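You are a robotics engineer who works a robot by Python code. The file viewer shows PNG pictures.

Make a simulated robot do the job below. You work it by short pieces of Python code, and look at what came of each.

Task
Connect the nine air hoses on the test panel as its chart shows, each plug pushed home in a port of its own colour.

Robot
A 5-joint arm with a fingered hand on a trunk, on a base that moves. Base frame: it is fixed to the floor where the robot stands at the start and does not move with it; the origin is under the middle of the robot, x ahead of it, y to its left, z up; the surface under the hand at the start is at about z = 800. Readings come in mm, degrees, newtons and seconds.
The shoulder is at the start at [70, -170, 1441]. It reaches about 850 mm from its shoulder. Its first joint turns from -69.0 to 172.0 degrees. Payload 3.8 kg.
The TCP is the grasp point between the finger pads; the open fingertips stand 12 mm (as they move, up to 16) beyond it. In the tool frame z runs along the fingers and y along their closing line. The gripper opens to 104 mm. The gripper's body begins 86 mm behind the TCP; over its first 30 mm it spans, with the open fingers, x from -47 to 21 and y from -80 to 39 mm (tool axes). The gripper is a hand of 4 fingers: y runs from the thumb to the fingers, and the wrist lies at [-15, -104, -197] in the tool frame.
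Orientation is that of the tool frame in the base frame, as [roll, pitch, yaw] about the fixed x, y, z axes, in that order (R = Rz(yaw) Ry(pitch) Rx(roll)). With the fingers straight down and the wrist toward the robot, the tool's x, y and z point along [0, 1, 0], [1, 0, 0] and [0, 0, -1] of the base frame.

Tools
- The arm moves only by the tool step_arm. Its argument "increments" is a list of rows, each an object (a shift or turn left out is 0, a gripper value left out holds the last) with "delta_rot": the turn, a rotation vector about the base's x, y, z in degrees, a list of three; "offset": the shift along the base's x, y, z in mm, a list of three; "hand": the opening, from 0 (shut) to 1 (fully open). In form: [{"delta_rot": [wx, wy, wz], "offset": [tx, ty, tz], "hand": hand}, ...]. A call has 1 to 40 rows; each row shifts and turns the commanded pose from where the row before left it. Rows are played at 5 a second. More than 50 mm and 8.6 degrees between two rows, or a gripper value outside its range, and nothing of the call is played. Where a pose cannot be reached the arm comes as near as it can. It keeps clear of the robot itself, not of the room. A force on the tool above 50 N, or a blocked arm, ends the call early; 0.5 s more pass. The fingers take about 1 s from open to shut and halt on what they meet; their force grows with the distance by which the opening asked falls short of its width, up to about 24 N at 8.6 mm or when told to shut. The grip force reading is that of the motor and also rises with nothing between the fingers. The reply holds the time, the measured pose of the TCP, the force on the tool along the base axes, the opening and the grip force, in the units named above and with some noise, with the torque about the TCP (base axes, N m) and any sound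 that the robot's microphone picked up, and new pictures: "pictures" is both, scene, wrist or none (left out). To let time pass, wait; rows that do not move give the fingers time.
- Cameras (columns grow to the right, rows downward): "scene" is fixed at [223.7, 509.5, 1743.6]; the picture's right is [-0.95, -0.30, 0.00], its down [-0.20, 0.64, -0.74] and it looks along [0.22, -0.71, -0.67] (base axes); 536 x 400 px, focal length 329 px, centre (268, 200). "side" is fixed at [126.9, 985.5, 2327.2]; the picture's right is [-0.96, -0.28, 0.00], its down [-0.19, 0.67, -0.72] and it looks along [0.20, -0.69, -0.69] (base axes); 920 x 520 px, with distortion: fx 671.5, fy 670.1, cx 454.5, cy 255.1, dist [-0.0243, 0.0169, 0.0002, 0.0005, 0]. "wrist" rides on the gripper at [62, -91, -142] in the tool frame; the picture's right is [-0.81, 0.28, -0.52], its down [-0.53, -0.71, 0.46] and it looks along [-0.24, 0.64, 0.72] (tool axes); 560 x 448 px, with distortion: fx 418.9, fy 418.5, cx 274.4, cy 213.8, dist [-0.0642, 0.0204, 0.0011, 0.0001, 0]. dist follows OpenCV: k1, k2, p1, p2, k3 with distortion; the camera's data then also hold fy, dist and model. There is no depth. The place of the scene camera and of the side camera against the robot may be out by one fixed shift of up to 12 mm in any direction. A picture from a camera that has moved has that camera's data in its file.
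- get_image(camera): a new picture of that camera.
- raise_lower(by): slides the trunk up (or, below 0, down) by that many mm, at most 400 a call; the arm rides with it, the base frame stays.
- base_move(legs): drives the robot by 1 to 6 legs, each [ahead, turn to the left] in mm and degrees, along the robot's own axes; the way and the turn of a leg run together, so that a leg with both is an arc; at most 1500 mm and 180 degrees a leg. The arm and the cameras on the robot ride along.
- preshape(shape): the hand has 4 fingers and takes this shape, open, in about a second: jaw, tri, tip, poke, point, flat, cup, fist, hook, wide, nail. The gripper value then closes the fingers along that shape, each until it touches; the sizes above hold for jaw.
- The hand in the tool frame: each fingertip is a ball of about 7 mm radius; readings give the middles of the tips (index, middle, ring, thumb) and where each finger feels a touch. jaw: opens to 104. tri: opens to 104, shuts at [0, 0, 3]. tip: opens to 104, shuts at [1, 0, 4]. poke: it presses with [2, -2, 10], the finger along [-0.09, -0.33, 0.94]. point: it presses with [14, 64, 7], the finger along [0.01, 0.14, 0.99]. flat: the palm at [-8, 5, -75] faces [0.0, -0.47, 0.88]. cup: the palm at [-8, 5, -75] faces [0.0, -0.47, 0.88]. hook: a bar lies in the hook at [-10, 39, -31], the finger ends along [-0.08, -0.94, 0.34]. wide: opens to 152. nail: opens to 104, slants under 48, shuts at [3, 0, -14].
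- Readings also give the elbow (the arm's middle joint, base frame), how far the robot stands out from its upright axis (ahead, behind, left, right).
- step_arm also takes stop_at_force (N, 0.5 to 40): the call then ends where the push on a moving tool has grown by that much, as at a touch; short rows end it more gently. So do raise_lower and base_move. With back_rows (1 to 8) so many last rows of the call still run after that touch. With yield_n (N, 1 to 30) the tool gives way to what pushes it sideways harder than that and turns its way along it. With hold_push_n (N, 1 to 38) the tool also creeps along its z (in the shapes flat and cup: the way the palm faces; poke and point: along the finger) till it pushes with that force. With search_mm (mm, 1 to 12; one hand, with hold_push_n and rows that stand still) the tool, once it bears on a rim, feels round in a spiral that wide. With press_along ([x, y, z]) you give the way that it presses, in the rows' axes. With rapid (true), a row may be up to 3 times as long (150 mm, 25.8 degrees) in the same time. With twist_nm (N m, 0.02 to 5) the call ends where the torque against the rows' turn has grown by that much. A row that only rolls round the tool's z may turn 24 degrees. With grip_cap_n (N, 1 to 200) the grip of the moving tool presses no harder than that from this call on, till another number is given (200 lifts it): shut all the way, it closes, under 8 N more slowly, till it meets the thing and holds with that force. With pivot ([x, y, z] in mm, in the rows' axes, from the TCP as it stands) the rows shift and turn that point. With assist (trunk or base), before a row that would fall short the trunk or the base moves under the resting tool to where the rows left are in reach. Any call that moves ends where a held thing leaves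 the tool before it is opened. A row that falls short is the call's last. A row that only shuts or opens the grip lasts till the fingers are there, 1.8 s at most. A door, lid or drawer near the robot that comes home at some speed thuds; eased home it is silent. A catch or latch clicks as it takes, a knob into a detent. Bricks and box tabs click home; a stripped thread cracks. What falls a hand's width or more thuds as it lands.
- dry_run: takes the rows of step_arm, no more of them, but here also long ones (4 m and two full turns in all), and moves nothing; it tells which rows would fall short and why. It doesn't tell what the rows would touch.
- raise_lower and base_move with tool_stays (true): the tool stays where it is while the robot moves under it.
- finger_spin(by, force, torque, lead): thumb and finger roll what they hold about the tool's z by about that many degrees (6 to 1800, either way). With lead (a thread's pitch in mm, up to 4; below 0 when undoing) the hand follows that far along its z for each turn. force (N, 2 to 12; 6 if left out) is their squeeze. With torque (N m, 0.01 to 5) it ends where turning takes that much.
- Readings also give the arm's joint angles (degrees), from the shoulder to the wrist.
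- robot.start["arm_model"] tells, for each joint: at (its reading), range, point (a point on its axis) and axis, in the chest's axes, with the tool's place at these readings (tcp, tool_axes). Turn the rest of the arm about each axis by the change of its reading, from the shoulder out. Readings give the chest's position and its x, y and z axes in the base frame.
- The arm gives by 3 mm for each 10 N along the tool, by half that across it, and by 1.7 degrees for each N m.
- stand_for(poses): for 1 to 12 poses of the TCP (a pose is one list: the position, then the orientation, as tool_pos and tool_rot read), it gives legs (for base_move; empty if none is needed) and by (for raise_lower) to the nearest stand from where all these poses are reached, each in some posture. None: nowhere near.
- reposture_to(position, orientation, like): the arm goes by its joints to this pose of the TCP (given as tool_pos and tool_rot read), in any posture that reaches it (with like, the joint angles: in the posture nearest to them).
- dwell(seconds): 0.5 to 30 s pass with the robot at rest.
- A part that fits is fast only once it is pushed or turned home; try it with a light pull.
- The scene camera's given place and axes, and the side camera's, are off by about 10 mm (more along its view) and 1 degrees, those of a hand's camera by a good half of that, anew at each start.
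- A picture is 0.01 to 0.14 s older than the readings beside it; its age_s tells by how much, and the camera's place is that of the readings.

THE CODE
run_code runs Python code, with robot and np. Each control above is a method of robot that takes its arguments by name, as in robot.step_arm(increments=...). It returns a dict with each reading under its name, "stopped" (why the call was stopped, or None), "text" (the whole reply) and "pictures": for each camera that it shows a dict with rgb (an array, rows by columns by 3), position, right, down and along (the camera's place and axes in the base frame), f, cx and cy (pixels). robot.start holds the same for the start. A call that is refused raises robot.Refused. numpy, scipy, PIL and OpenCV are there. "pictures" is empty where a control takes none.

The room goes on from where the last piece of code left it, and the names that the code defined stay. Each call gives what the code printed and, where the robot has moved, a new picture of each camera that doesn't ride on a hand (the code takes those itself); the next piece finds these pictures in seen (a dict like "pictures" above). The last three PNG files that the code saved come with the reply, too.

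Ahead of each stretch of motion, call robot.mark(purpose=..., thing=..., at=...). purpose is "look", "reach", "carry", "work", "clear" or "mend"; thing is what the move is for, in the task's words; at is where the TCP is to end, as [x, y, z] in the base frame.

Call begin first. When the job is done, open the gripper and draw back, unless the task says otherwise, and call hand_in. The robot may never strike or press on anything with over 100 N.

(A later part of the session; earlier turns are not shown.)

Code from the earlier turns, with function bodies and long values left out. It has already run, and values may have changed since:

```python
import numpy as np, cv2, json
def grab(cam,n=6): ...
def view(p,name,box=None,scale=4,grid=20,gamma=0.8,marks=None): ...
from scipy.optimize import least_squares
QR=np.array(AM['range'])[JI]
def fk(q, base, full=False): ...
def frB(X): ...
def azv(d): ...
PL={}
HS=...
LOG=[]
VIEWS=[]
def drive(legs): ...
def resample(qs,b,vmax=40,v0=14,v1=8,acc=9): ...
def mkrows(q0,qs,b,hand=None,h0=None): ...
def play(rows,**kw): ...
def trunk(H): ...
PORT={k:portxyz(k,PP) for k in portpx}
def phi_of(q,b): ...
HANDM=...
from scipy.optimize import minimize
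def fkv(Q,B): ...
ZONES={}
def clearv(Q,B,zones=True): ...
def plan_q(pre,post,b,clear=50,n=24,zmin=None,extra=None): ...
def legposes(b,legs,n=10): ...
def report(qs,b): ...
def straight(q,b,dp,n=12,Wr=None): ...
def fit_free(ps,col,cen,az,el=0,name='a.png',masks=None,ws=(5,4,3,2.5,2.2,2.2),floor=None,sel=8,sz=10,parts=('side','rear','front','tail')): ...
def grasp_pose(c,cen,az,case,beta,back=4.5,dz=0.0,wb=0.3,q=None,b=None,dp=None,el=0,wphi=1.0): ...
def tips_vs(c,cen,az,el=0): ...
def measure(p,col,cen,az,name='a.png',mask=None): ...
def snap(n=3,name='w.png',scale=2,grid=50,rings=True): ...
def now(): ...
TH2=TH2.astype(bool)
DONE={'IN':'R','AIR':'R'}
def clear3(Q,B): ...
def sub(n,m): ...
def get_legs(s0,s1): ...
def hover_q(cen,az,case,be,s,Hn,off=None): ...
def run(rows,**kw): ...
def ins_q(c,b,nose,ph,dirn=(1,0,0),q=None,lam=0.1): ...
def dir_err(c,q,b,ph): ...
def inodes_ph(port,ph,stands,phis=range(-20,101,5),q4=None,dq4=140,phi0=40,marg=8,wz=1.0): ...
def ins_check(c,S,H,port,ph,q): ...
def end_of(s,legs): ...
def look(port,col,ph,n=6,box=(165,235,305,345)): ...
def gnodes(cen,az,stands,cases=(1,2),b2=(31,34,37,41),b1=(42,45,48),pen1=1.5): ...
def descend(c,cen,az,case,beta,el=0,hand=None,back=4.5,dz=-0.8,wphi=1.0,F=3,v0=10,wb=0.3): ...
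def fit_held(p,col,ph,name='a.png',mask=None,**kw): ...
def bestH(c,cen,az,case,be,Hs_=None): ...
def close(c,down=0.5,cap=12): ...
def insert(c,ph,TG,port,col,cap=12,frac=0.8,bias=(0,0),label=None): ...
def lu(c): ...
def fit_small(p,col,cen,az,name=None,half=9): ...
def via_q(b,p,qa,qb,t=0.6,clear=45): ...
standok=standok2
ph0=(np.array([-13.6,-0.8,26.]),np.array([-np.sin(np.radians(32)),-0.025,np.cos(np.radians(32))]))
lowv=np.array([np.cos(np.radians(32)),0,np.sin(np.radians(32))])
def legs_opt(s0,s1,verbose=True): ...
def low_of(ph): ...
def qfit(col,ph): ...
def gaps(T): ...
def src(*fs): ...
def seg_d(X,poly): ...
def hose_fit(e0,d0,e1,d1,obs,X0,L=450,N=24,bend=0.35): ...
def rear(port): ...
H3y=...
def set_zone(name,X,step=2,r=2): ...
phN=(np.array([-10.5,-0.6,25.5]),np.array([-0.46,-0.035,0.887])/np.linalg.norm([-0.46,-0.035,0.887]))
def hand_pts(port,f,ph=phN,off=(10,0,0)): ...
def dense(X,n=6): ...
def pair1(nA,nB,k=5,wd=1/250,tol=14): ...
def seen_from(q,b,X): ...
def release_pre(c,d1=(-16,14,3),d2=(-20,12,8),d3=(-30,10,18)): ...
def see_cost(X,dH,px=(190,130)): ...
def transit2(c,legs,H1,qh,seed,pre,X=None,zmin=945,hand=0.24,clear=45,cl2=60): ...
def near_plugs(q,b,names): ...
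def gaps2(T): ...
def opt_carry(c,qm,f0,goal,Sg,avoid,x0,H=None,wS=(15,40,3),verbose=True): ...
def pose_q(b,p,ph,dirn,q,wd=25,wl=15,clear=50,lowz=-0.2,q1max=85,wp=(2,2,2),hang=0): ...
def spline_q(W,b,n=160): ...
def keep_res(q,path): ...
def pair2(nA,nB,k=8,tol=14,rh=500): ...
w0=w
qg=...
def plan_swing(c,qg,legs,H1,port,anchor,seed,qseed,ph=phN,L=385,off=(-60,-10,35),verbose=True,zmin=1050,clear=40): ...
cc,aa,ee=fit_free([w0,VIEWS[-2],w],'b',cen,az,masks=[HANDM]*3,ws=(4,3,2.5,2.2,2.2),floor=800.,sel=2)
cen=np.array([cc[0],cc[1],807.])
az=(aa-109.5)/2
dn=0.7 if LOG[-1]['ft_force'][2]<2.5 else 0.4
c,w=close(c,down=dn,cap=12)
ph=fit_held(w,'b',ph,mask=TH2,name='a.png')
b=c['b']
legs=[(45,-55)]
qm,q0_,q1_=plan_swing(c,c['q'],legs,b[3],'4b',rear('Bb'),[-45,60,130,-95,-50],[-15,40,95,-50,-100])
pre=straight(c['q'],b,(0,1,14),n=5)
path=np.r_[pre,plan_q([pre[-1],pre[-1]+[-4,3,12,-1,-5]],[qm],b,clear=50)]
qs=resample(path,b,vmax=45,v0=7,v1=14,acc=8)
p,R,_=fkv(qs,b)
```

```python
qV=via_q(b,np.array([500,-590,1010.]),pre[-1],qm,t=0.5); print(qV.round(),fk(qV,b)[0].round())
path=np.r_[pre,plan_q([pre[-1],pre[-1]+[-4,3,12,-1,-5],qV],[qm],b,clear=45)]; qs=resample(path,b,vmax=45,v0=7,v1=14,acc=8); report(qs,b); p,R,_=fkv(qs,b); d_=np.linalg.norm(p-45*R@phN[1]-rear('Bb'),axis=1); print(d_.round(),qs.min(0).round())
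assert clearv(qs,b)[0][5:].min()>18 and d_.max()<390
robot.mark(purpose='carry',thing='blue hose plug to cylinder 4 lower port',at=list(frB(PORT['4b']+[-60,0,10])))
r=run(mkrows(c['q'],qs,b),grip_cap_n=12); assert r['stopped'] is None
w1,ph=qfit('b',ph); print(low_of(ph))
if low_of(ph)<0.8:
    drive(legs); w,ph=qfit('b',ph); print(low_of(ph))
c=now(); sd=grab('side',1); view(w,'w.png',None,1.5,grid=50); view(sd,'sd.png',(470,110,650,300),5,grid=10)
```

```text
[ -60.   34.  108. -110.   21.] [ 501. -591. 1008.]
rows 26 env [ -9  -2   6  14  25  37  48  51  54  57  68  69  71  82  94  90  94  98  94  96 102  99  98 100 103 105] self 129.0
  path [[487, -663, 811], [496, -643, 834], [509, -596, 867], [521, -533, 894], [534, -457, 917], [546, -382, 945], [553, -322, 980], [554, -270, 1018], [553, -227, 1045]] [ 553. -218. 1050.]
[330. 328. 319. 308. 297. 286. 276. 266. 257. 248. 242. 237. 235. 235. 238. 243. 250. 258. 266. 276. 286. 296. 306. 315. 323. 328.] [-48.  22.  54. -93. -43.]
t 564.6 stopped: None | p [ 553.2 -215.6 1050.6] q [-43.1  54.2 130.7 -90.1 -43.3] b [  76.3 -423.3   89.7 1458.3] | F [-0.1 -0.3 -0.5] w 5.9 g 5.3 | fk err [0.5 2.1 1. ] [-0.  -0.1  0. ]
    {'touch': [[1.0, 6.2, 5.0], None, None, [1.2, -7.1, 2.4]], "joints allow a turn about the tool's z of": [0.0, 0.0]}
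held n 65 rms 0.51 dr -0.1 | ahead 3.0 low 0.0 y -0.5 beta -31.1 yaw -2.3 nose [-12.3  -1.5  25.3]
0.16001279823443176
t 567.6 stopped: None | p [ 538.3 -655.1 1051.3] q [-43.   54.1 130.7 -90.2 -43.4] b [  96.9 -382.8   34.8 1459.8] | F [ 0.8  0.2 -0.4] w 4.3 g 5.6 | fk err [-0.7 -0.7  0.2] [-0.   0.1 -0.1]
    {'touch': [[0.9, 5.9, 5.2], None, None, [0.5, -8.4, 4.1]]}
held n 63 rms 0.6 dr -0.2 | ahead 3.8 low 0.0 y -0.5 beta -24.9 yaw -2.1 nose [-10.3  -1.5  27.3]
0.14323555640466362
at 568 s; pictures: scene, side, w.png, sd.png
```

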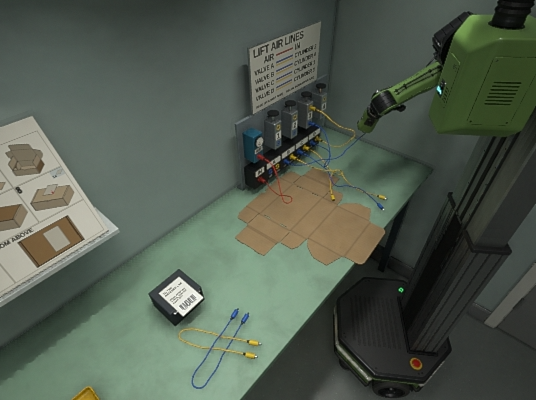

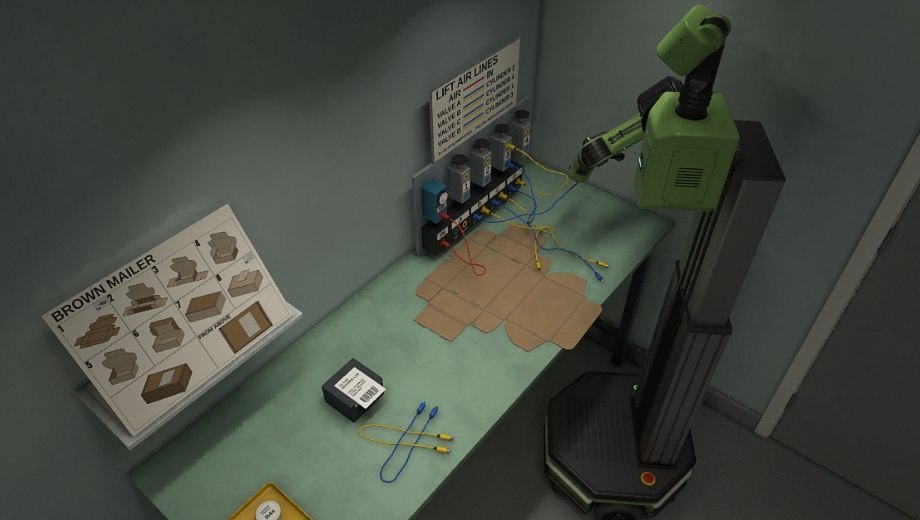

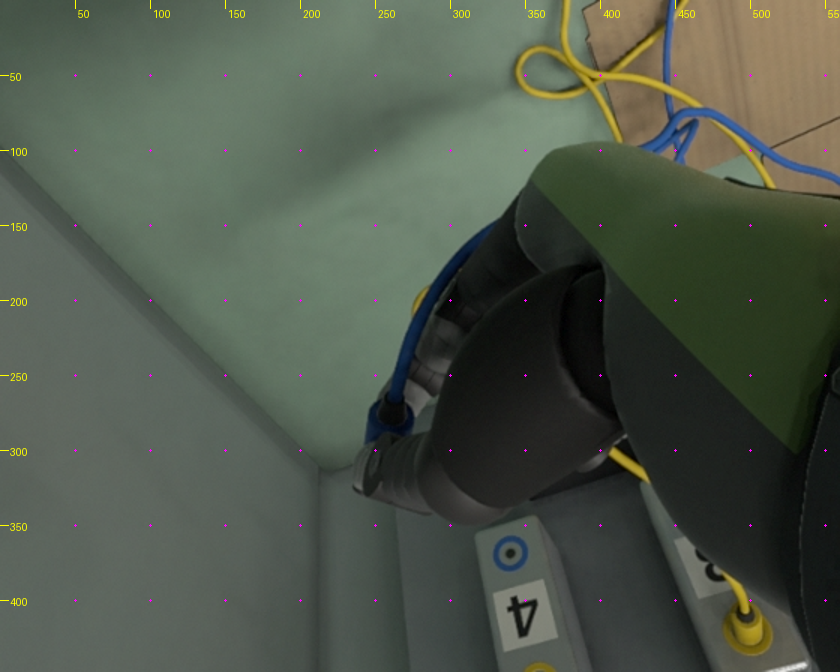

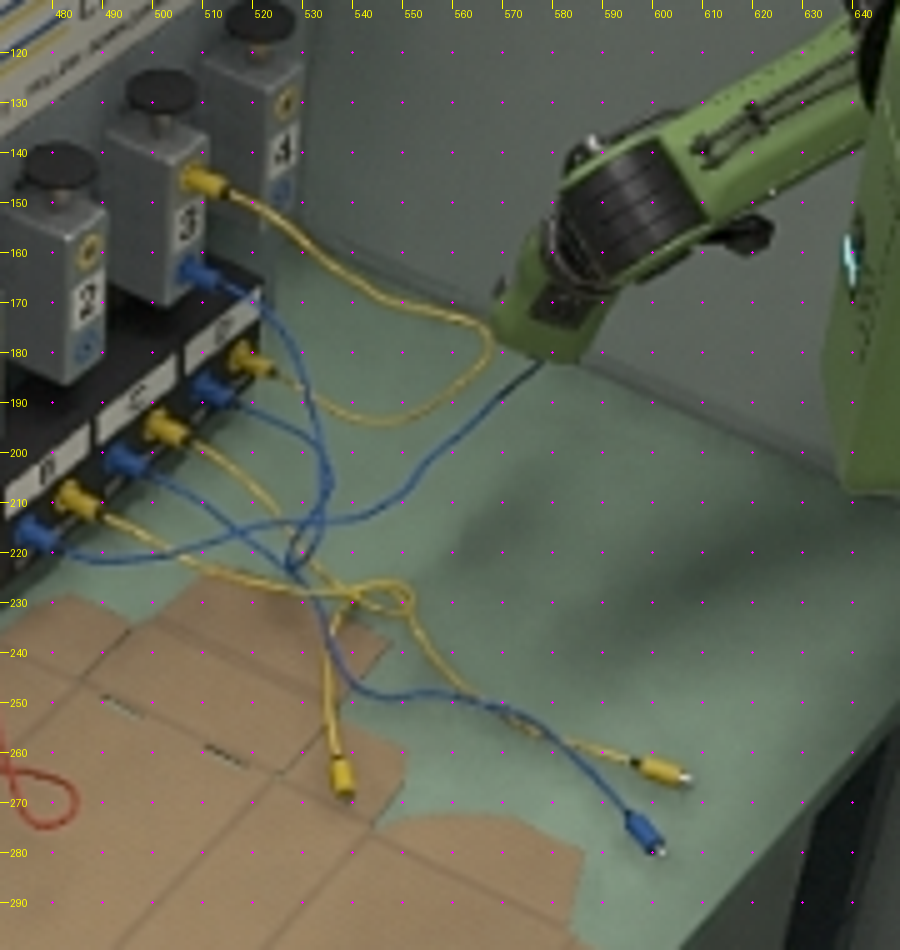

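```python
b=c['b']; P4=PORT['4b']; phx=(ph[0]+[1.5,0,0.5],(ph[1]+[0.05,0,0.02])/np.linalg.norm(ph[1]+[0.05,0,0.02]))
q0,e=ins_q(c,b,P4,phx,q=q0_); q1,e1=ins_q(c,b,P4+[-30,-6,7],phx,q=q0,lam=0.3); q2,e2=ins_q(c,b,P4+[-62,-16,34],phx,q=q1,lam=0.3); q3,e3=ins_q(c,b,P4+[-125,-12,64],phx,(1,-0.15,-0.05),q=q2,lam=0.3)
print(q0.round(),q1.round(),q2.round(),q3.round(),e1,e2,e3)
path=spline_q([c['q'],q3,q2,q1],b); qs=resample(path,b,vmax=26,v0=8,v1=4,acc=6); p,R,_=fkv(qs,b); h=np.array(HS,float); C=p[:,None]+np.einsum('nij,kj->nki',R,h[:,:3]); D=(np.linalg.norm(C[:,:,None]-dense(H3y)[None,None],axis=-1)-h[None,:,3:4]).min((1,2)); print(D.round(),clear3(qs,b)[0].round(),p.round().astype(int).tolist())
if D.min()>-2 and clear3(qs,b)[0].min()>15:
    r=run(mkrows(c['q'],qs,b)); c,w,ph,TG=look('4b','b',phx,n=3); print(low_of(ph)); sd=grab('side',1); view(w,'w.png',None,1.5,grid=50); view(sd,'sd.png',(470,110,650,300),5,grid=10)
```

```text
[-26.  53.  90. -39. -82.] [-35.  59.  96. -40. -71.] [-47.  70. 107. -49. -58.] [-58.  79. 122. -67. -41.] 0.25479520463691285 2.732737388934415 3.3240073278917577
[ 79.  75.  71.  67.  63.  58.  53.  46.  33.  23.  16.   7.  -1.  -7. -10. -11.] [223. 219. 213. 206. 198. 190. 181. 167. 149. 132. 116. 101.  89.  81.  76.  74.] [[542, -658, 1052], [548, -663, 1055], [557, -669, 1058], [568, -675, 1060], [579, -678, 1061], [590, -680, 1061], [602, -680, 1058], [618, -679, 1052], [635, -681, 1045], [653, -684, 1036], [670, -686, 1027], [685, -687, 1018], [696, -686, 1009], [704, -683, 1002], [709, -681, 998], [711, -680, 996]]
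at 568 s; pictures: none, as the robot has not moved
```

```python
for ph_ in(ph,phx):
    for H_ in(b[3],1440,1420,1400): ins_check(c,b,H_,'4b',ph_,q0_)
for dps in(-5,-10):
    for H_ in(b[3],1480): ins_check(c,b[:3]+[0,0,dps],H_,'4b',phx,q0_)
```

```text
1459.8 [-33.  56.  95. -39. -70.] [-24.  51.  90. -44. -84.] [-19.  49.  86. -45. -89.] e 0.0 0.01 phi 68.4 78.0 dir [-0.  -0.6] [ 0. -0.] [-0.   0.1] clear [25.0, -21.0, 98.0, 255.0]
1440 [-35.  59.  99. -45. -69.] [-25.  53.  93. -48. -83.] [-20.  51.  90. -49. -89.] e 0.01 0.01 phi 71.6 80.6 dir [-0.1 -0.6] [-0.  0.] [-0.   0.1] clear [25.0, -24.0, 92.0, 264.0]
1420 [-36.  62. 103. -50. -68.] [-26.  56.  97. -53. -83.] [-21.  53.  93. -53. -89.] e 0.01 0.01 phi 75.4 83.4 dir [-0.1 -0.4] [-0.   0.1] [-0.  0.] clear [25.0, -27.0, 85.0, 272.0]
1400 [-37.  65. 106. -56. -69.] [-27.  58. 100. -58. -83.] [-22.  55.  96. -58. -90.] e 0.02 0.0 phi 79.8 86.5 dir [-0.1 -0.2] [-0.   0.2] [-0.  0.] clear [25.0, -29.0, 80.0, 279.0]
1459.8 [-37.  60.  95. -32. -64.] [-26.  53.  90. -39. -82.] [-21.  50.  86. -40. -89.] e 0.01 0.01 phi 64.1 77.4 dir [-0.1 -1.9] [ 0.  -0.1] [-0.   0.1] clear [26.0, -19.0, 92.0, 260.0]
1440 [-38.  62.  99. -41. -67.] [-28.  55.  93. -43. -80.] [-22.  52.  90. -45. -88.] e 0.0 0.01 phi 70.5 80.0 dir [-0.2 -2. ] [-0. -0.] [-0.   0.1] clear [26.0, -22.0, 84.0, 269.0]
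1420 [-39.  65. 103. -46. -66.] [-30.  58.  97. -48. -79.] [-24.  55.  93. -50. -88.] e 0.01 0.01 phi 74.4 83.0 dir [-0.3 -1.8] [0.  0.1] [-0.   0.1] clear [26.0, -25.0, 77.0, 278.0]
1400 [-41.  69. 106. -51. -64.] [-31.  61. 100. -53. -79.] [-24.  57.  97. -54. -88.] e 0.03 0.01 phi 78.2 86.4 dir [-0.3 -1.5] [0.  0.2] [-0.   0.1] clear [26.0, -27.0, 72.0, 285.0]
1459.8 [-24.  48.  94. -41. -89.] [-16.  45.  89. -43. -98.] [ -12.   43.   85.  -43. -103.] e 0.0 0.0 phi 72.9 79.2 dir [ 0.  -0.1] [-0.  0.] [-0.  0.] clear [26.0, -21.0, 97.0, 232.0]
1480 [-22.  45.  90. -37. -91.] [-15.  42.  84. -38. -99.] [ -11.   41.   80.  -39. -104.] e 0.0 0.0 phi 71.0 77.4 dir [ 0.  -0.1] [ 0. -0.] [-0.  0.] clear [26.0, -19.0, 100.0, 224.0]
1459.8 [ -15.   40.   93.  -44. -105.] [  -9.   38.   87.  -44. -111.] [  -5.   37.   83.  -44. -114.] e 0.0 0.0 phi 75.8 79.5 dir [ 0. -0.] [-0.  0.] [-0.  0.] clear [26.0, -21.0, 94.0, 206.0]
1480 [ -14.   38.   89.  -40. -105.] [  -8.   36.   83.  -40. -111.] [  -4.   35.   79.  -40. -115.] e 0.0 0.0 phi 74.2 78.0 dir [ 0. -0.] [-0.  0.] [-0.  0.] clear [26.0, -19.0, 98.0, 199.0]
at 568 s; pictures: none, as the robot has not moved
```

```python
phx=(ph[0]+[0.7,0,0.3],(ph[1]+[0.025,0,0.01])/np.linalg.norm(ph[1]+[0.025,0,0.01]))
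q0,e=ins_q(c,b,P4,phx,q=q0_); q1,e1=ins_q(c,b,P4+[-24,-4,4],phx,q=q0,lam=0.1)
def nose_q(b,X,ph,q,dirn=(1,0,0),wd=8):
    q0=np.array(q,float)
    def res(q):
        p,R=fk(q,b); R=c['dR']@R; return np.r_[(p+c['dp']+R@ph[0]-X)/1.0,wd*(R@ph[1]-dirn),(q-q0)/30]
    return least_squares(res,q0).x
q2=nose_q(b,P4+[-60,-16,32],phx,q1*0.75+c['q']*0.25); q3=nose_q(b,P4+[-125,-10,62],phx,q1*0.4+c['q']*0.6)
print(q0.round(),q1.round(),q2.round(),q3.round(),e1,phi_of(q1,b),dir_err(c,q1,b,phx))
path=spline_q([c['q'],q3,q2,q1],b); qs=resample(path,b,vmax=26,v0=8,v1=4,acc=6); p,R,_=fkv(qs,b); h=np.array(HS,float); C=p[:,None]+np.einsum('nij,kj->nki',R,h[:,:3]); D=(np.linalg.norm(C[:,:,None]-dense(H3y)[None,None],axis=-1)-h[None,:,3:4]).min((1,2)); print(D.round(),clear3(qs,b)[0].round(),(p+R@phx[0]-P4)[-6:].round().astype(int).tolist())
if D.min()>-14 and clear3(qs,b)[0].min()>15 and e1<1:
    r=run(mkrows(c['q'],qs,b)); c,w,ph,TG=look('4b','b',phx,n=3); print(low_of(ph)); sd=grab('side',1); view(w,'w.png',None,1.5,grid=50); view(sd,'sd.png',(470,110,650,300),5,grid=10)
```

```text
[-25.  52.  90. -41. -83.] [-34.  58.  95. -36. -68.] [-43.  65. 106. -53. -65.] [-52.  71. 121. -71. -59.] 0.28084669525946626 67.9 [-0.  -0.7]
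[ 79.  77.  73.  69.  65.  62.  58.  55.  51.  39.  25.  17.   8.  -1.  -7. -10. -10. -11.] [224. 222. 218. 213. 208. 203. 198. 189. 177. 159. 139. 122. 105.  91.  80.  74.  70.  68.] [[-60, -16, 33], [-46, -14, 22], [-36, -10, 14], [-29, -7, 9], [-25, -5, 5], [-24, -4, 4]]
t 574.5 stopped: None | p [ 716.1 -677.6  991.3] q [-34.3  58.   94.7 -36.8 -68.7] b [  96.6 -383.1   34.8 1459.8] | F [0.1 0.1 0.9] w 4.4 g 5.7 | fk err [-0.1  0.2 -0.9] [-0.  -0.  -0.1]
    {'touch': [[0.1, 5.3, 4.1], None, None, [-1.2, -9.3, 4.0]], "joints allow a turn about the tool's z of": [0.0, 0.0]}
rings ['Dy', '3b', '4b'] [ 1.76  0.85 -0.47  0.1   0.03 -0.01] max res 0.2
held n 57 rms 0.69 dr -0.2 | ahead 6.3 low -1.1 y -0.6 beta -21.1 yaw -1.6 nose [-10.5  -1.3  29.9]
TG [-0.1  0.  -0. ] nose-port [-20.2  -2.7   2.7] dir [-1.9 -2.1] rear [-55.3  -1.5   4. ]
-0.9615342264784382
at 574 s; pictures: scene, side, a.png, w.png, sd.png
```

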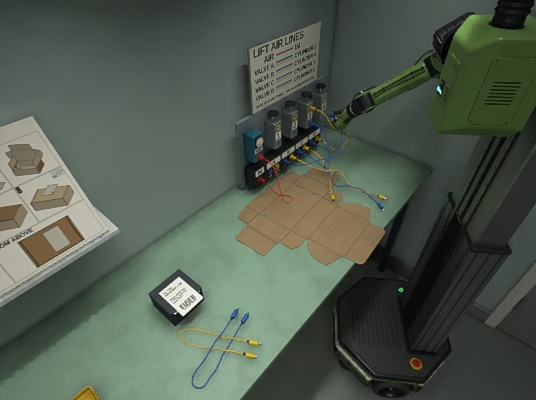

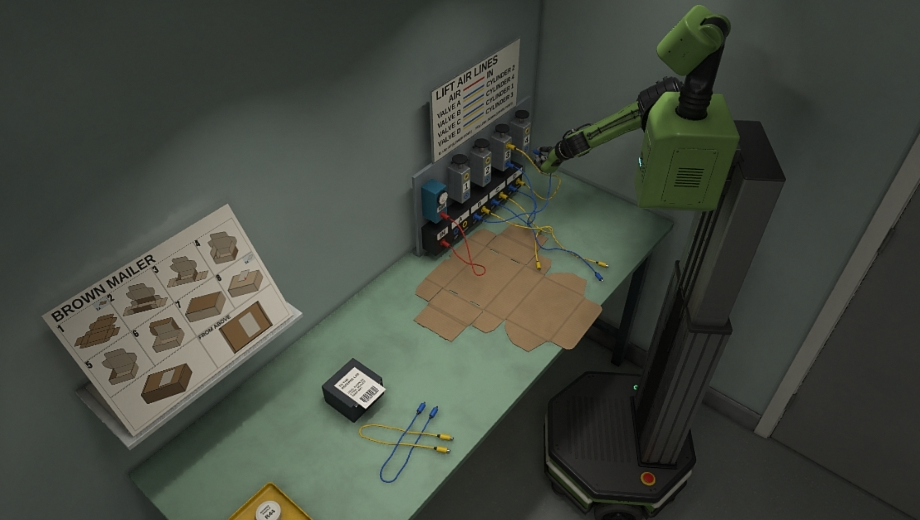

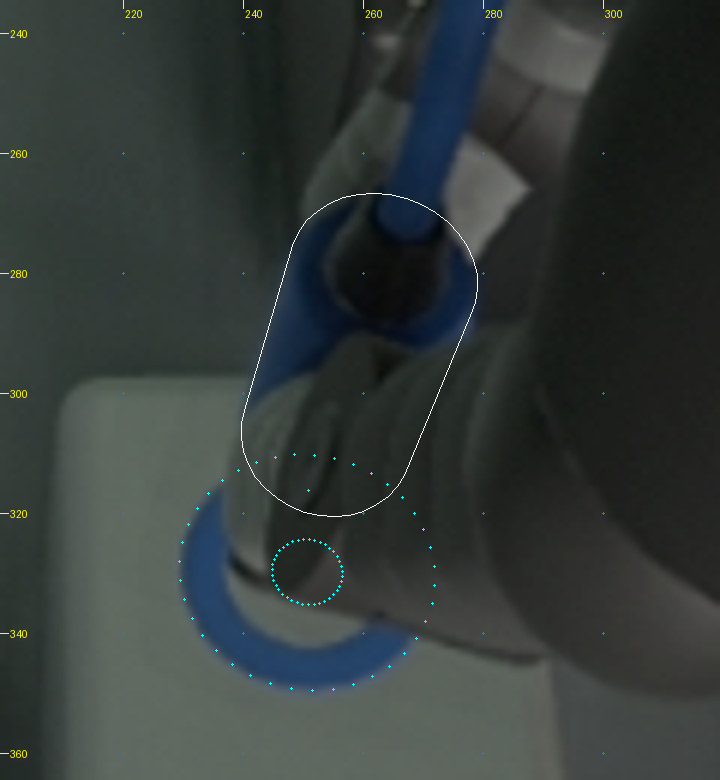

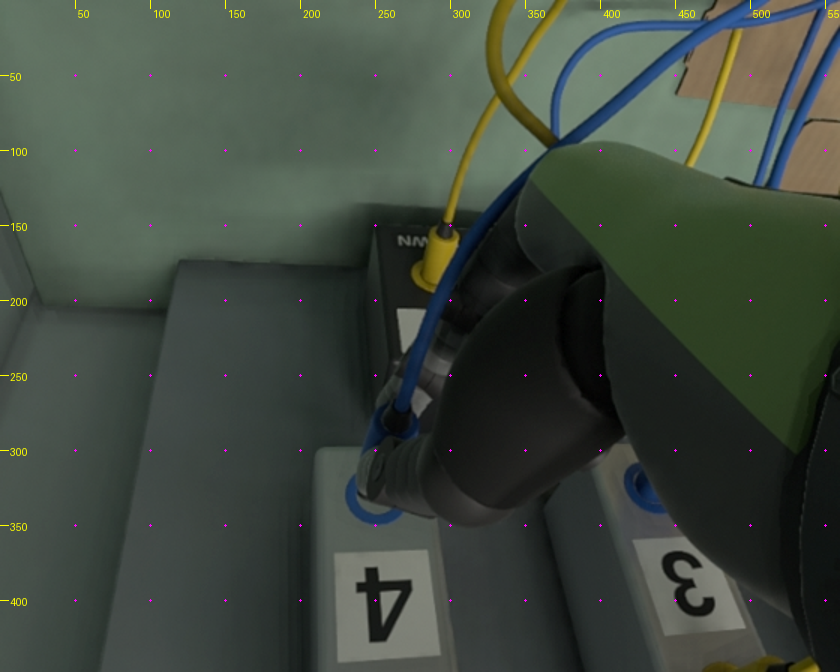

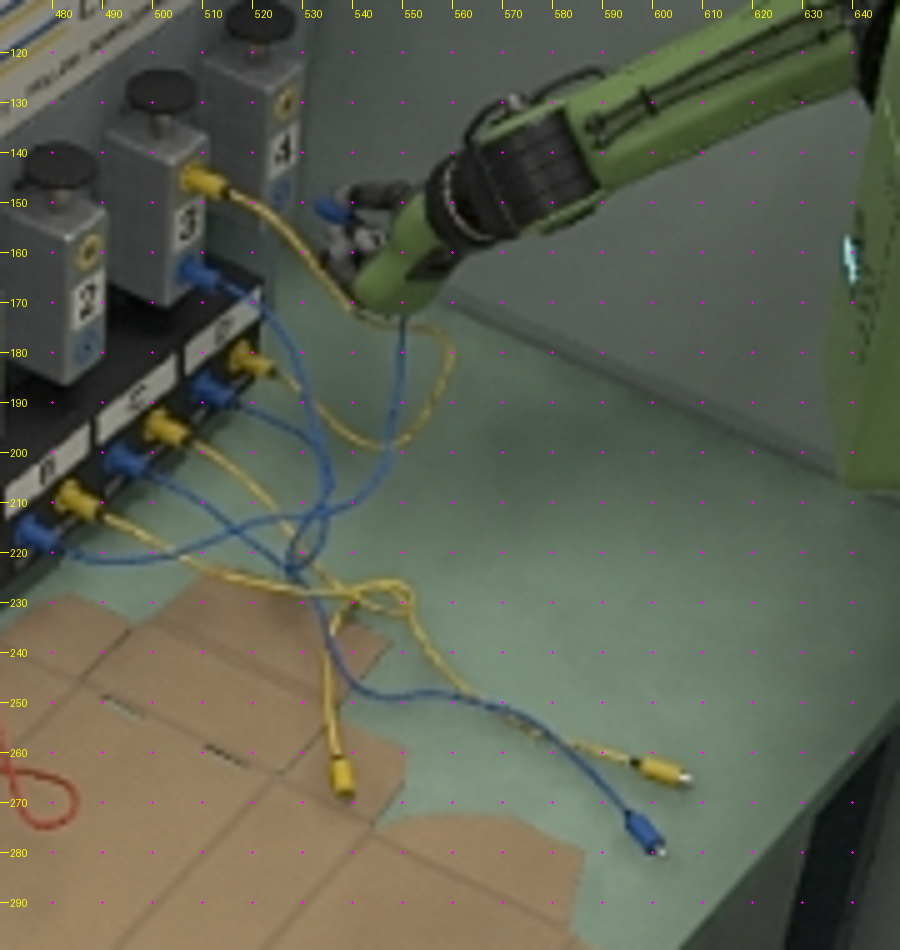

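```python
ph=fit_held(w,'b',ph,mask=TH2,name=None,ygrip=-1.3); ins_check(c,c['b'],c['b'][3],'4b',ph,c['q'])
c,w,ph,TG,ok=insert(c,ph,TG,'4b','b',cap=12,frac=0.9,label='blue plug into cylinder 4 lower port'); print(ok)
```

```text
held n 56 rms 0.68 dr -0.3 | ahead 5.1 low -1.1 y -1.3 beta -21.0 yaw -1.6 nose [-10.1  -2.   28.8]
1459.8 [-36.  58.  96. -36. -69.] [-30.  55.  89. -32. -74.] [-23.  52.  86. -36. -85.] e 0.01 0.03 phi 68.7 74.4 dir [-0.2 -3.2] [-0.  -0.1] [-0.   0.2] clear [29.0, -14.0, 83.0, 266.0]
end q [-26.  53.  88. -35. -80.] dir [-0.2  0.1]
t 577.0 stopped: stopped in row 10: the force on the tool changed by as much as was asked; the commanded pose now lies on the row's line, as far along as the tool got | p [ 740.  -677.3  985.9] q [-28.4  54.3  88.8 -33.2 -76.1] b [  96.5 -383.    34.8 1459.8] | F [ 0.4  0.6 -0.2] w 3.4 g 8.5 | fk err [-0.5 -1.2 -0.9] [-0.1  0.  -0. ]
    {'touch': [[1.0, 4.5, 5.1], None, None, [-1.7, -7.7, 3.6]], "joints allow a turn about the tool's z of": [0.0, 0.0], 'stopped in row 10': "the force on the tool changed by as much as was asked; the commanded pose now lies on the row's line, as far along as the tool got"}
rings ['Dy'] [ 0.51  1.3   0.91  0.1  -0.11  0.05] max res 0.1
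held n 56 rms 0.56 dr -0.1 | ahead 5.7 low -0.6 y -0.8 beta -23.4 yaw -1.4 nose [-10.9  -1.4  29.1]
TG [-0. -0. -0.] nose-port [2.1 0.6 0.4] dir [2.1 0.8] rear [-33.   -0.7  -0.1]
t 579.9 stopped: stopped in row 11: the force on the tool changed by as much as was asked; the commanded pose now lies on the row's line, as far along as the tool got | p [ 749.  -675.3  985.1] q [-23.9  51.3  86.8 -37.6 -84.2] b [  94.8 -383.6   34.8 1458.8] | F [-8.   0.3  0.7] w 2.6 g 18.1 | fk err [0.5 1.6 1.2] [ 0.  -0.1 -0.1]
    {'touch': [[0.4, 5.5, 4.7], None, None, [-0.6, -9.2, 2.9]], "joints allow a turn about the tool's z of": [0.0, -10.0], 'heard': 'snap', 'stopped in row 11': "the force on the tool changed by as much as was asked; the commanded pose now lies on the row's line, as far along as the tool got"}
held n 53 rms 0.65 dr -0.1 | ahead 4.5 low -1.1 y -1.2 beta -22.4 yaw -1.6 nose [-10.4  -1.9  27.9]
SNAP nose [ 9.1 -0.8 -2.2]
t 581.1 stopped: None | p [ 747.7 -676.4  985.7] q [-25.7  52.6  87.8 -36.  -80.8] b [  97.4 -383.    34.8 1460.9] | F [6.6 0.1 1.1] w 1.8 g 17.8 | fk err [-0.1 -0.6 -2.5] [0.1 0.  0.2]
    {'mean force': [5.47, -2.31, 1.34], 'touch': [[1.4, 5.5, 5.2], None, None, [-1.2, -8.9, 3.7]], "joints allow a turn about the tool's z of": [0.0, -20.0]}
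held n 52 rms 0.59 dr -0.2 | ahead 5.4 low -1.0 y -1.5 beta -23.4 yaw -1.5 nose [-11.2  -2.2  28.6]
PULL [5.9 0.1 1.3] nose [ 8.5 -0.1 -0.1]
True
at 581 s; pictures: scene, side, a.png
```

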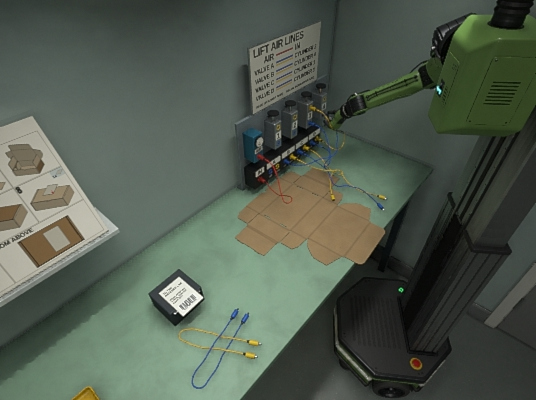

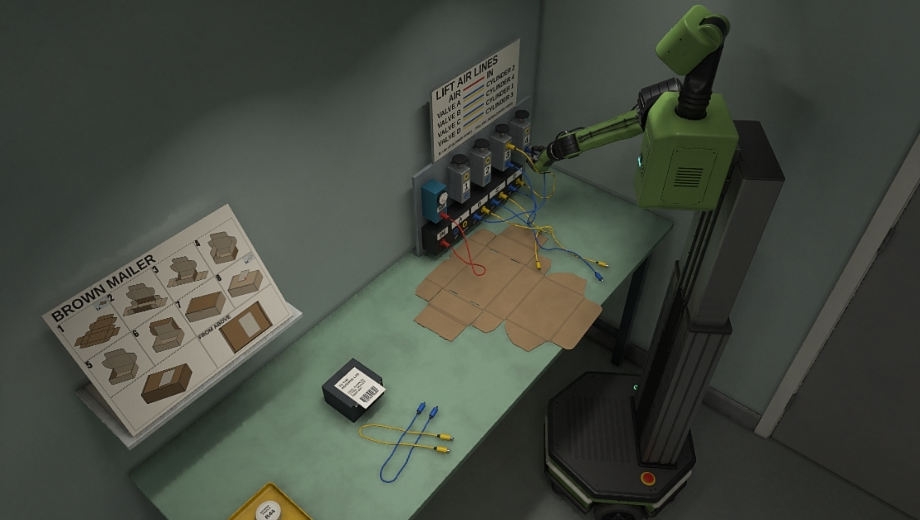

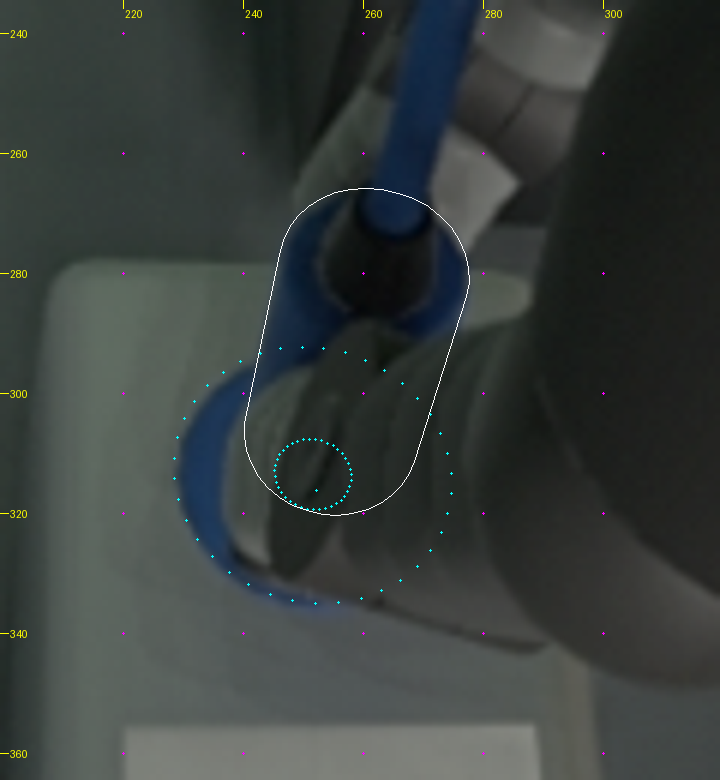

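```python
DONE['4b']='B2'; ZONES['p4b']=((PORT['4b']+[-34,-7,-7]).tolist(),(PORT['4b']+[0,7,7]).tolist()); ZONES.pop('Y1a',None)
sd=grab('side',6); sc=grab('scene',6); view(sd,'sd.png',(470,110,650,300),5,grid=10); c=now()
cen,az=fit_small(sd,'y',*PL['Y2f']); PL['Y2f']=(cen,az)
GF=np.array([[u,v,p] for u in range(80,241,20) for v in range(-350,-99,25) for p in np.arange(25,51,2.5)],float); GF=GF[standok(GF)]
nG=gnodes(cen,az,GF,cases=(2,),b2=(35.5,)); nG=sub(nG,nG['H']<=1470)
GI=np.array([[u,v,p] for u in range(0,241,20) for v in range(-450,-149,25) for p in np.arange(5,41,5)],float); GI=GI[standok(GI)]
n4y=inodes_ph('4y',phN,GI,phis=range(70,96,5),phi0=75,q4=-115,dq4=25)
o=pair2(nG,n4y,k=10)
```

```text
small fit [ 344.7 -524.8 -168.7] 8.732
3.25 [  80. -275.   40.] 1468.0 [ -10.   20.   56. -106.   91.] 35.5 1.1 leg 94.0 -20.0 swing 80.0 | [ 160. -225.   20.] 1468.0 [-26.  61.  95. -47. -94.] 90 1.3 [-0.06  0.02 -0.05 -0.48 -0.88  0.04]
3.32 [ 160.  -225.    37.5] 1468.0 [ -22.   19.   66. -104.   93.] 35.5 1.0 leg 0.0 -17.5 swing 153.0 | [ 160. -225.   20.] 1468.0 [-26.  61.  95. -47. -94.] 90 1.3 [-0.06  0.02 -0.05 -0.48 -0.88  0.04]
3.42 [  80. -275.   40.] 1468.0 [ -10.   20.   56. -106.   91.] 35.5 1.1 leg 112.0 -25.0 swing 106.0 | [ 180. -225.   15.] 1468.0 [ -20.   54.   98.  -49. -105.] 90 1.3 [ 0.05 -0.03  0.05  0.58  0.8   0.14]
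3.55 [ 180.  -225.    37.5] 1460.0 [ -26.   18.   71. -105.   95.] 35.5 0.9 leg 0.0 -22.5 swing 196.0 | [ 180. -225.   15.] 1468.0 [ -20.   54.   98.  -49. -105.] 90 1.3 [ 0.05 -0.03  0.05  0.58  0.8   0.14]
3.55 [  80.  -225.    37.5] 1468.0 [ -11.   23.   53. -102.   88.] 35.5 1.5 leg 0.0 -7.5 swing 65.0 | [  80. -225.   30.] 1476.0 [-23.  61.  78. -42. -93.] 95 1.6 [-0.04  0.02 -0.06 -0.5  -0.87  0.07]
3.56 [ 200.  -225.    37.5] 1452.0 [ -30.   18.   76. -106.   96.] 35.5 0.9 leg 0.0 -22.5 swing 196.0 | [ 200. -225.   15.] 1444.0 [-28.  63. 105. -52. -94.] 90 1.3 [ 0.07 -0.01  0.05  0.46  0.89 -0.08]
3.59 [ 140.  -225.    37.5] 1468.0 [ -20.   20.   64. -104.   92.] 35.5 1.1 leg 18.0 -17.5 swing 135.0 | [ 160. -225.   20.] 1468.0 [-26.  61.  95. -47. -94.] 90 1.3 [-0.06  0.02 -0.05 -0.48 -0.88  0.04]
3.6 [ 200. -250.   40.] 1468.0 [ -27.   15.   71. -105.   98.] 35.5 0.8 leg -30.0 -20.0 swing 204.0 | [ 180. -275.   20.] 1468.0 [-28.  59. 104. -53. -90.] 85 1.1 [ 0.07 -0.02  0.05  0.44  0.9  -0.01]
3.6 [ 120. -200.   35.] 1460.0 [ -18.   23.   62. -103.   89.] 35.5 1.4 leg -47.0 -5.0 swing 91.0 | [  80. -225.   30.] 1476.0 [-23.  61.  78. -42. -93.] 95 1.6 [-0.04  0.02 -0.06 -0.5  -0.87  0.07]
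3.6 [ 180.  -225.    37.5] 1460.0 [ -26.   18.   71. -105.   95.] 35.5 0.9 leg -18.0 -17.5 swing 170.0 | [ 160. -225.   20.] 1468.0 [-26.  61.  95. -47. -94.] 90 1.3 [-0.06  0.02 -0.05 -0.48 -0.88  0.04]
at 581 s; pictures: sd.png
```

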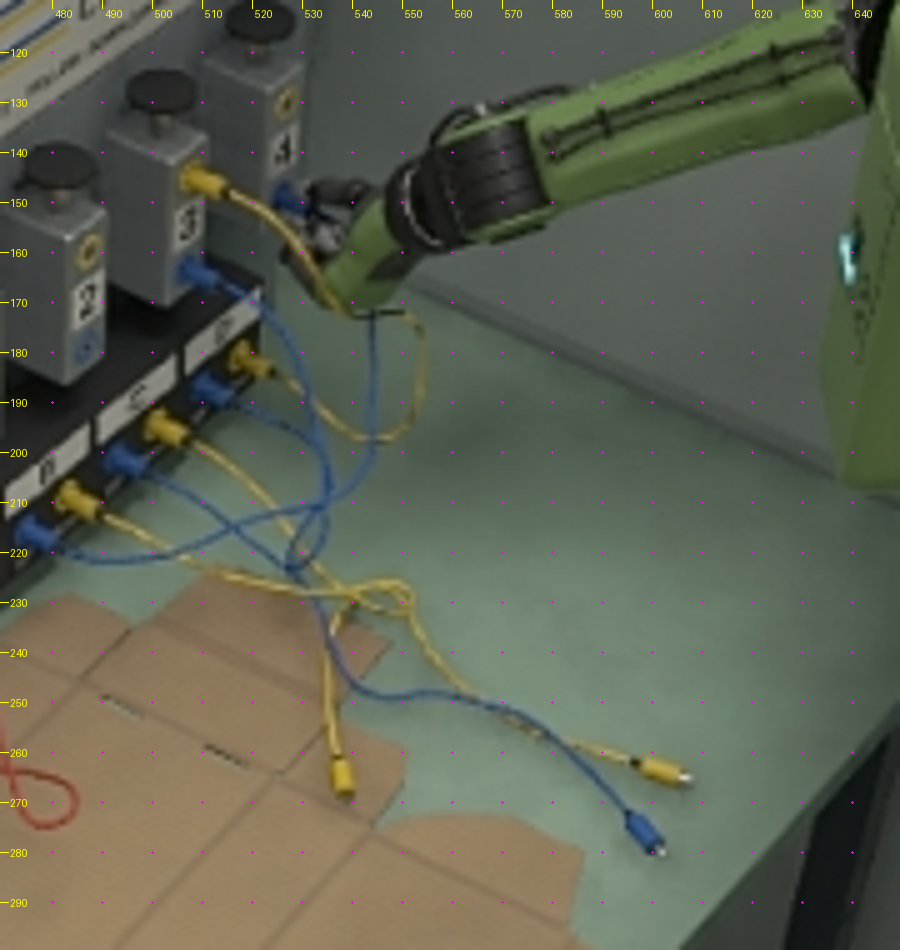

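```python
for S_ in([110,-265,39],[160,-225,37.5],[180,-225,37.5],[200,-225,37.5],[200,-250,40]): legs_opt(c['b'],S_); print('    ',np.round(get_legs(c['b'],S_)).tolist())
b=c['b']; h=np.array(HS,float)
pre=release_pre(c,d1=(-11,12,1),d2=(-14,4,20),d3=(-45,-8,32)); p,R,_=fkv(pre[::4],b); print(p.round().astype(int).tolist(),[phi_of(q,b) for q in pre[::6]],pre[::6].round().tolist())
```

```text
[ 110. -265.   39.] 829 [[0.0, 50.0], [114.0, 0.0], [5.0, -46.0]]
     [[-3447.0, -70.0], [3490.0, 74.0]]
[ 160.  -225.    37.5] 713 [[0.0, 40.0], [166.0, -12.0], [4.0, -25.0]]
     [[-7185.0, -70.0], [7290.0, 73.0]]
[ 180.  -225.    37.5] 634 [[0.0, 30.0], [147.0, 0.0], [32.0, -27.0]]
     [[-33.0, 52.0], [217.0, -49.0]]
[ 200.  -225.    37.5] 582 [[25.0, 30.0], [131.0, -8.0], [33.0, -19.0]]
     [[23.0, 42.0], [169.0, -39.0]]
[ 200. -250.   40.] 464 [[70.0, 32.0], [100.0, -27.0]]
     [[70.0, 32.0], [100.0, -27.0]]
[[748, -676, 988], [744, -672, 988], [741, -668, 989], [737, -664, 989], [732, -663, 996], [728, -661, 1002], [723, -660, 1009], [708, -663, 1020], [693, -665, 1030], [678, -668, 1041]] [72.3, 72.2, 72.1, 72.1, 72.0, 72.1, 73.3] [[-26.0, 53.0, 88.0, -36.0, -81.0], [-26.0, 52.0, 90.0, -37.0, -81.0], [-27.0, 52.0, 91.0, -39.0, -80.0], [-29.0, 55.0, 95.0, -41.0, -77.0], [-32.0, 57.0, 98.0, -43.0, -74.0], [-41.0, 65.0, 105.0, -46.0, -63.0], [-50.0, 75.0, 111.0, -52.0, -50.0]]
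at 581 s; pictures: none, as the robot has not moved
```

```python
az=-169.5; S1=[200,-245,39]; legs,_=legs_opt(b,S1); H1,qg,qh=hover_q(cen,az,2,35.5,S1,1462,off=azv(az)*-8+[0,0,32]); print(H1,qg.round(),qh.round())
for dp_ in(-20,-24,-28): ins_check(c,np.array(S1)+[0,0,dp_],H1,'4y',phN,[-25,55,100,-50,-100])
pre=release_pre(c,d1=(-11,12,1),d2=(-14,4,20),d3=(-35,-8,28))
rows,qm=transit2(c,legs,H1,qh,[-52,35,130,-104,25],pre,X=cen,zmin=960,clear=45)
print(near_plugs(qg,np.r_[S1,H1],['Y1f','B1f']))
```

```text
[ 200. -245.   39.] 499 [[45.0, 34.0], [129.0, -30.0]]
1467.0 [ -26.   15.   70. -104.   98.] [ -30.   17.   80. -111.   98.]
1467.0 [-49.  79. 110. -49. -61.] [-39.  70. 105. -46. -75.] [-30.  62. 102. -49. -88.] e 0.06 0.01 phi 80.5 86.2 dir [-1.9 -3.8] [-0.2 -0.4] [0.  0.1] clear [23.0, -0.0, 132.0, 297.0]
1467.0 [-38.  67. 109. -46. -79.] [-25.  56. 104. -51. -98.] [ -20.   53.  101.  -52. -105.] e 0.0 0.0 phi 80.2 88.5 dir [-0.1 -0.3] [ 0. -0.] [-0.  0.] clear [23.0, -1.0, 135.0, 269.0]
1467.0 [ -25.   53.  108.  -52. -103.] [ -17.   48.  103.  -53. -113.] [ -13.   45.  100.  -53. -117.] e 0.0 0.0 phi 85.6 89.2 dir [ 0. -0.] [-0.  0.] [-0.  0.] clear [23.0, -1.0, 131.0, 241.0]
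mid [ -50.   29.  126. -102.   24.] clear 80.0 136.0 hand [ 299. -660.  960.] [ 447. -465.  966.] [ 421. -507.  966.] seen [ 80. 201. 284.]
rows 24 env [-20 -29 -32 -20  -4   7  11  15  21  27  33  38  42  45  46  53  57  61  65  69  73  76  79  80] self 136.0
  path [[743, -671, 989], [709, -663, 1020], [670, -672, 1054], [644, -688, 1072], [596, -693, 1067], [521, -683, 1039], [417, -669, 996], [322, -662, 966]] [ 299. -660.  960.]
every row is in reach
{'Y1f': 15.8, 'B1f': 25.9}
at 581 s; pictures: scene, side
```

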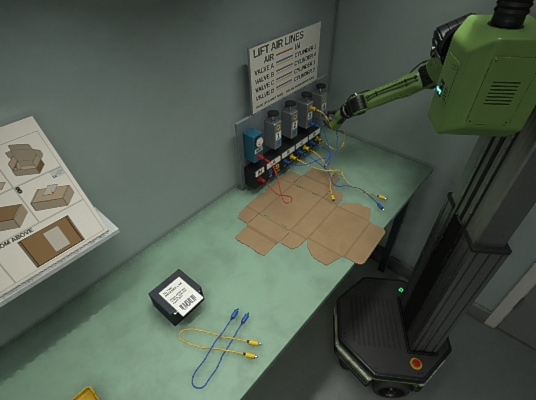

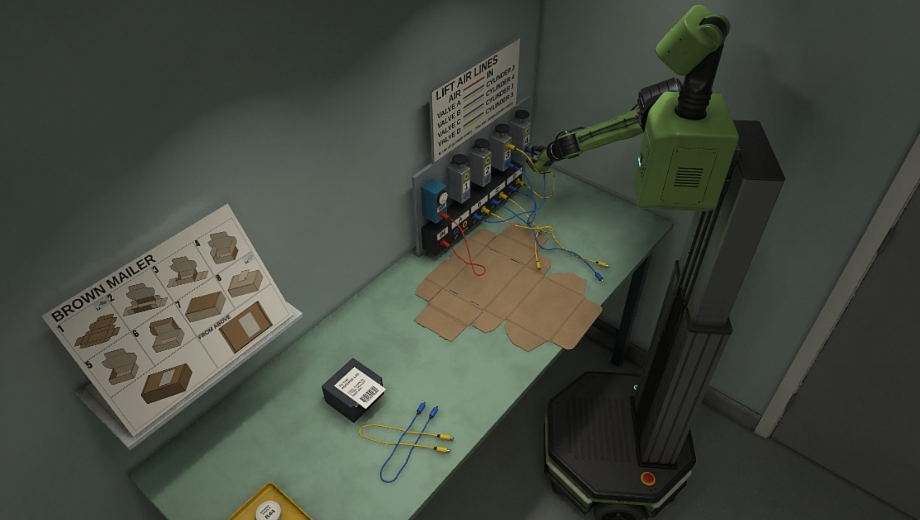

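```python
robot.mark(purpose='clear',thing='blue plug in cylinder 4 lower port',at=list(frB(fk(qm,c['b'])[0])))
r=play(rows[:5],stop_at_force=4)
if r['stopped'] is None:
    r=run(rows[5:]); robot.mark(purpose='reach',thing='free end of the valve B yellow hose',at=list(frB(cen))); drive(legs); w=snap(name=None); c=now(); w0=w
    view(w,'w.png',None,1.5,grid=50); cen,az=measure(w,'y',cen,az,mask=HANDM); print(cen,az,bestH(c,cen,az,2,35.5))
sd=grab('side',4); view(sd,'sd.png',(470,110,650,300),5,grid=10)
```

```text
t 585.0 stopped: None | p [ 706.4 -663.6 1017.3] q [-37.9  62.4 102.5 -44.5 -67. ] b [  97.1 -383.5   34.8 1459.3] | F [0.3 1.5 0.3] w 27.0 g 0.0 | fk err [0.1 0.4 0.7] [ 0.2  0.  -0. ]
    {"joints allow a turn about the tool's z of": [0.0, 0.0]}
t 589.6 stopped: None | p [ 296.  -661.1  957.6] q [ -50.5   29.   126.  -100.9   24.5] b [  97.3 -383.4   34.8 1459.3] | F [-0.6 -0.3 -1.1] w 27.0 g 0.1 | fk err [-0.5  0.5  0.9] [-0.   0.1 -0. ]
    {"joints allow a turn about the tool's z of": [0.0, 0.0]}
t 593.5 stopped: None | p [ 418.5 -504.7  957. ] q [ -50.3   28.9  125.9 -101.1   24.8] b [ 197.8 -243.8   39.5 1460. ] | F [ 0.6 -1.1 -0.3] w 27.0 g 0.1 | fk err [-0.8 -0.5 -0.1] [ 0.1  0.  -0.1]
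bench fit [ 342.5 -524.6 -168.7   -0.3] n 92 rms 0.53 {'front': 0.04, 'tside': 0.27, 'junc': -0.87, 'tend': -0.96, 'tbase': -0.3, 'side': 0.02, 'rear': -1.48}
[ 342.53  -524.643  807.   ] -168.65725082858302 (np.float64(0.1), np.float64(1460.0), {'e': 0.0, 'beta': 35.5, 'phi': 0.0, 'yaw': -0.1}, array([ -28.,   16.,   72., -105.,   98.]))
at 593 s; pictures: scene, side, w.png, a.png, sd.png
```

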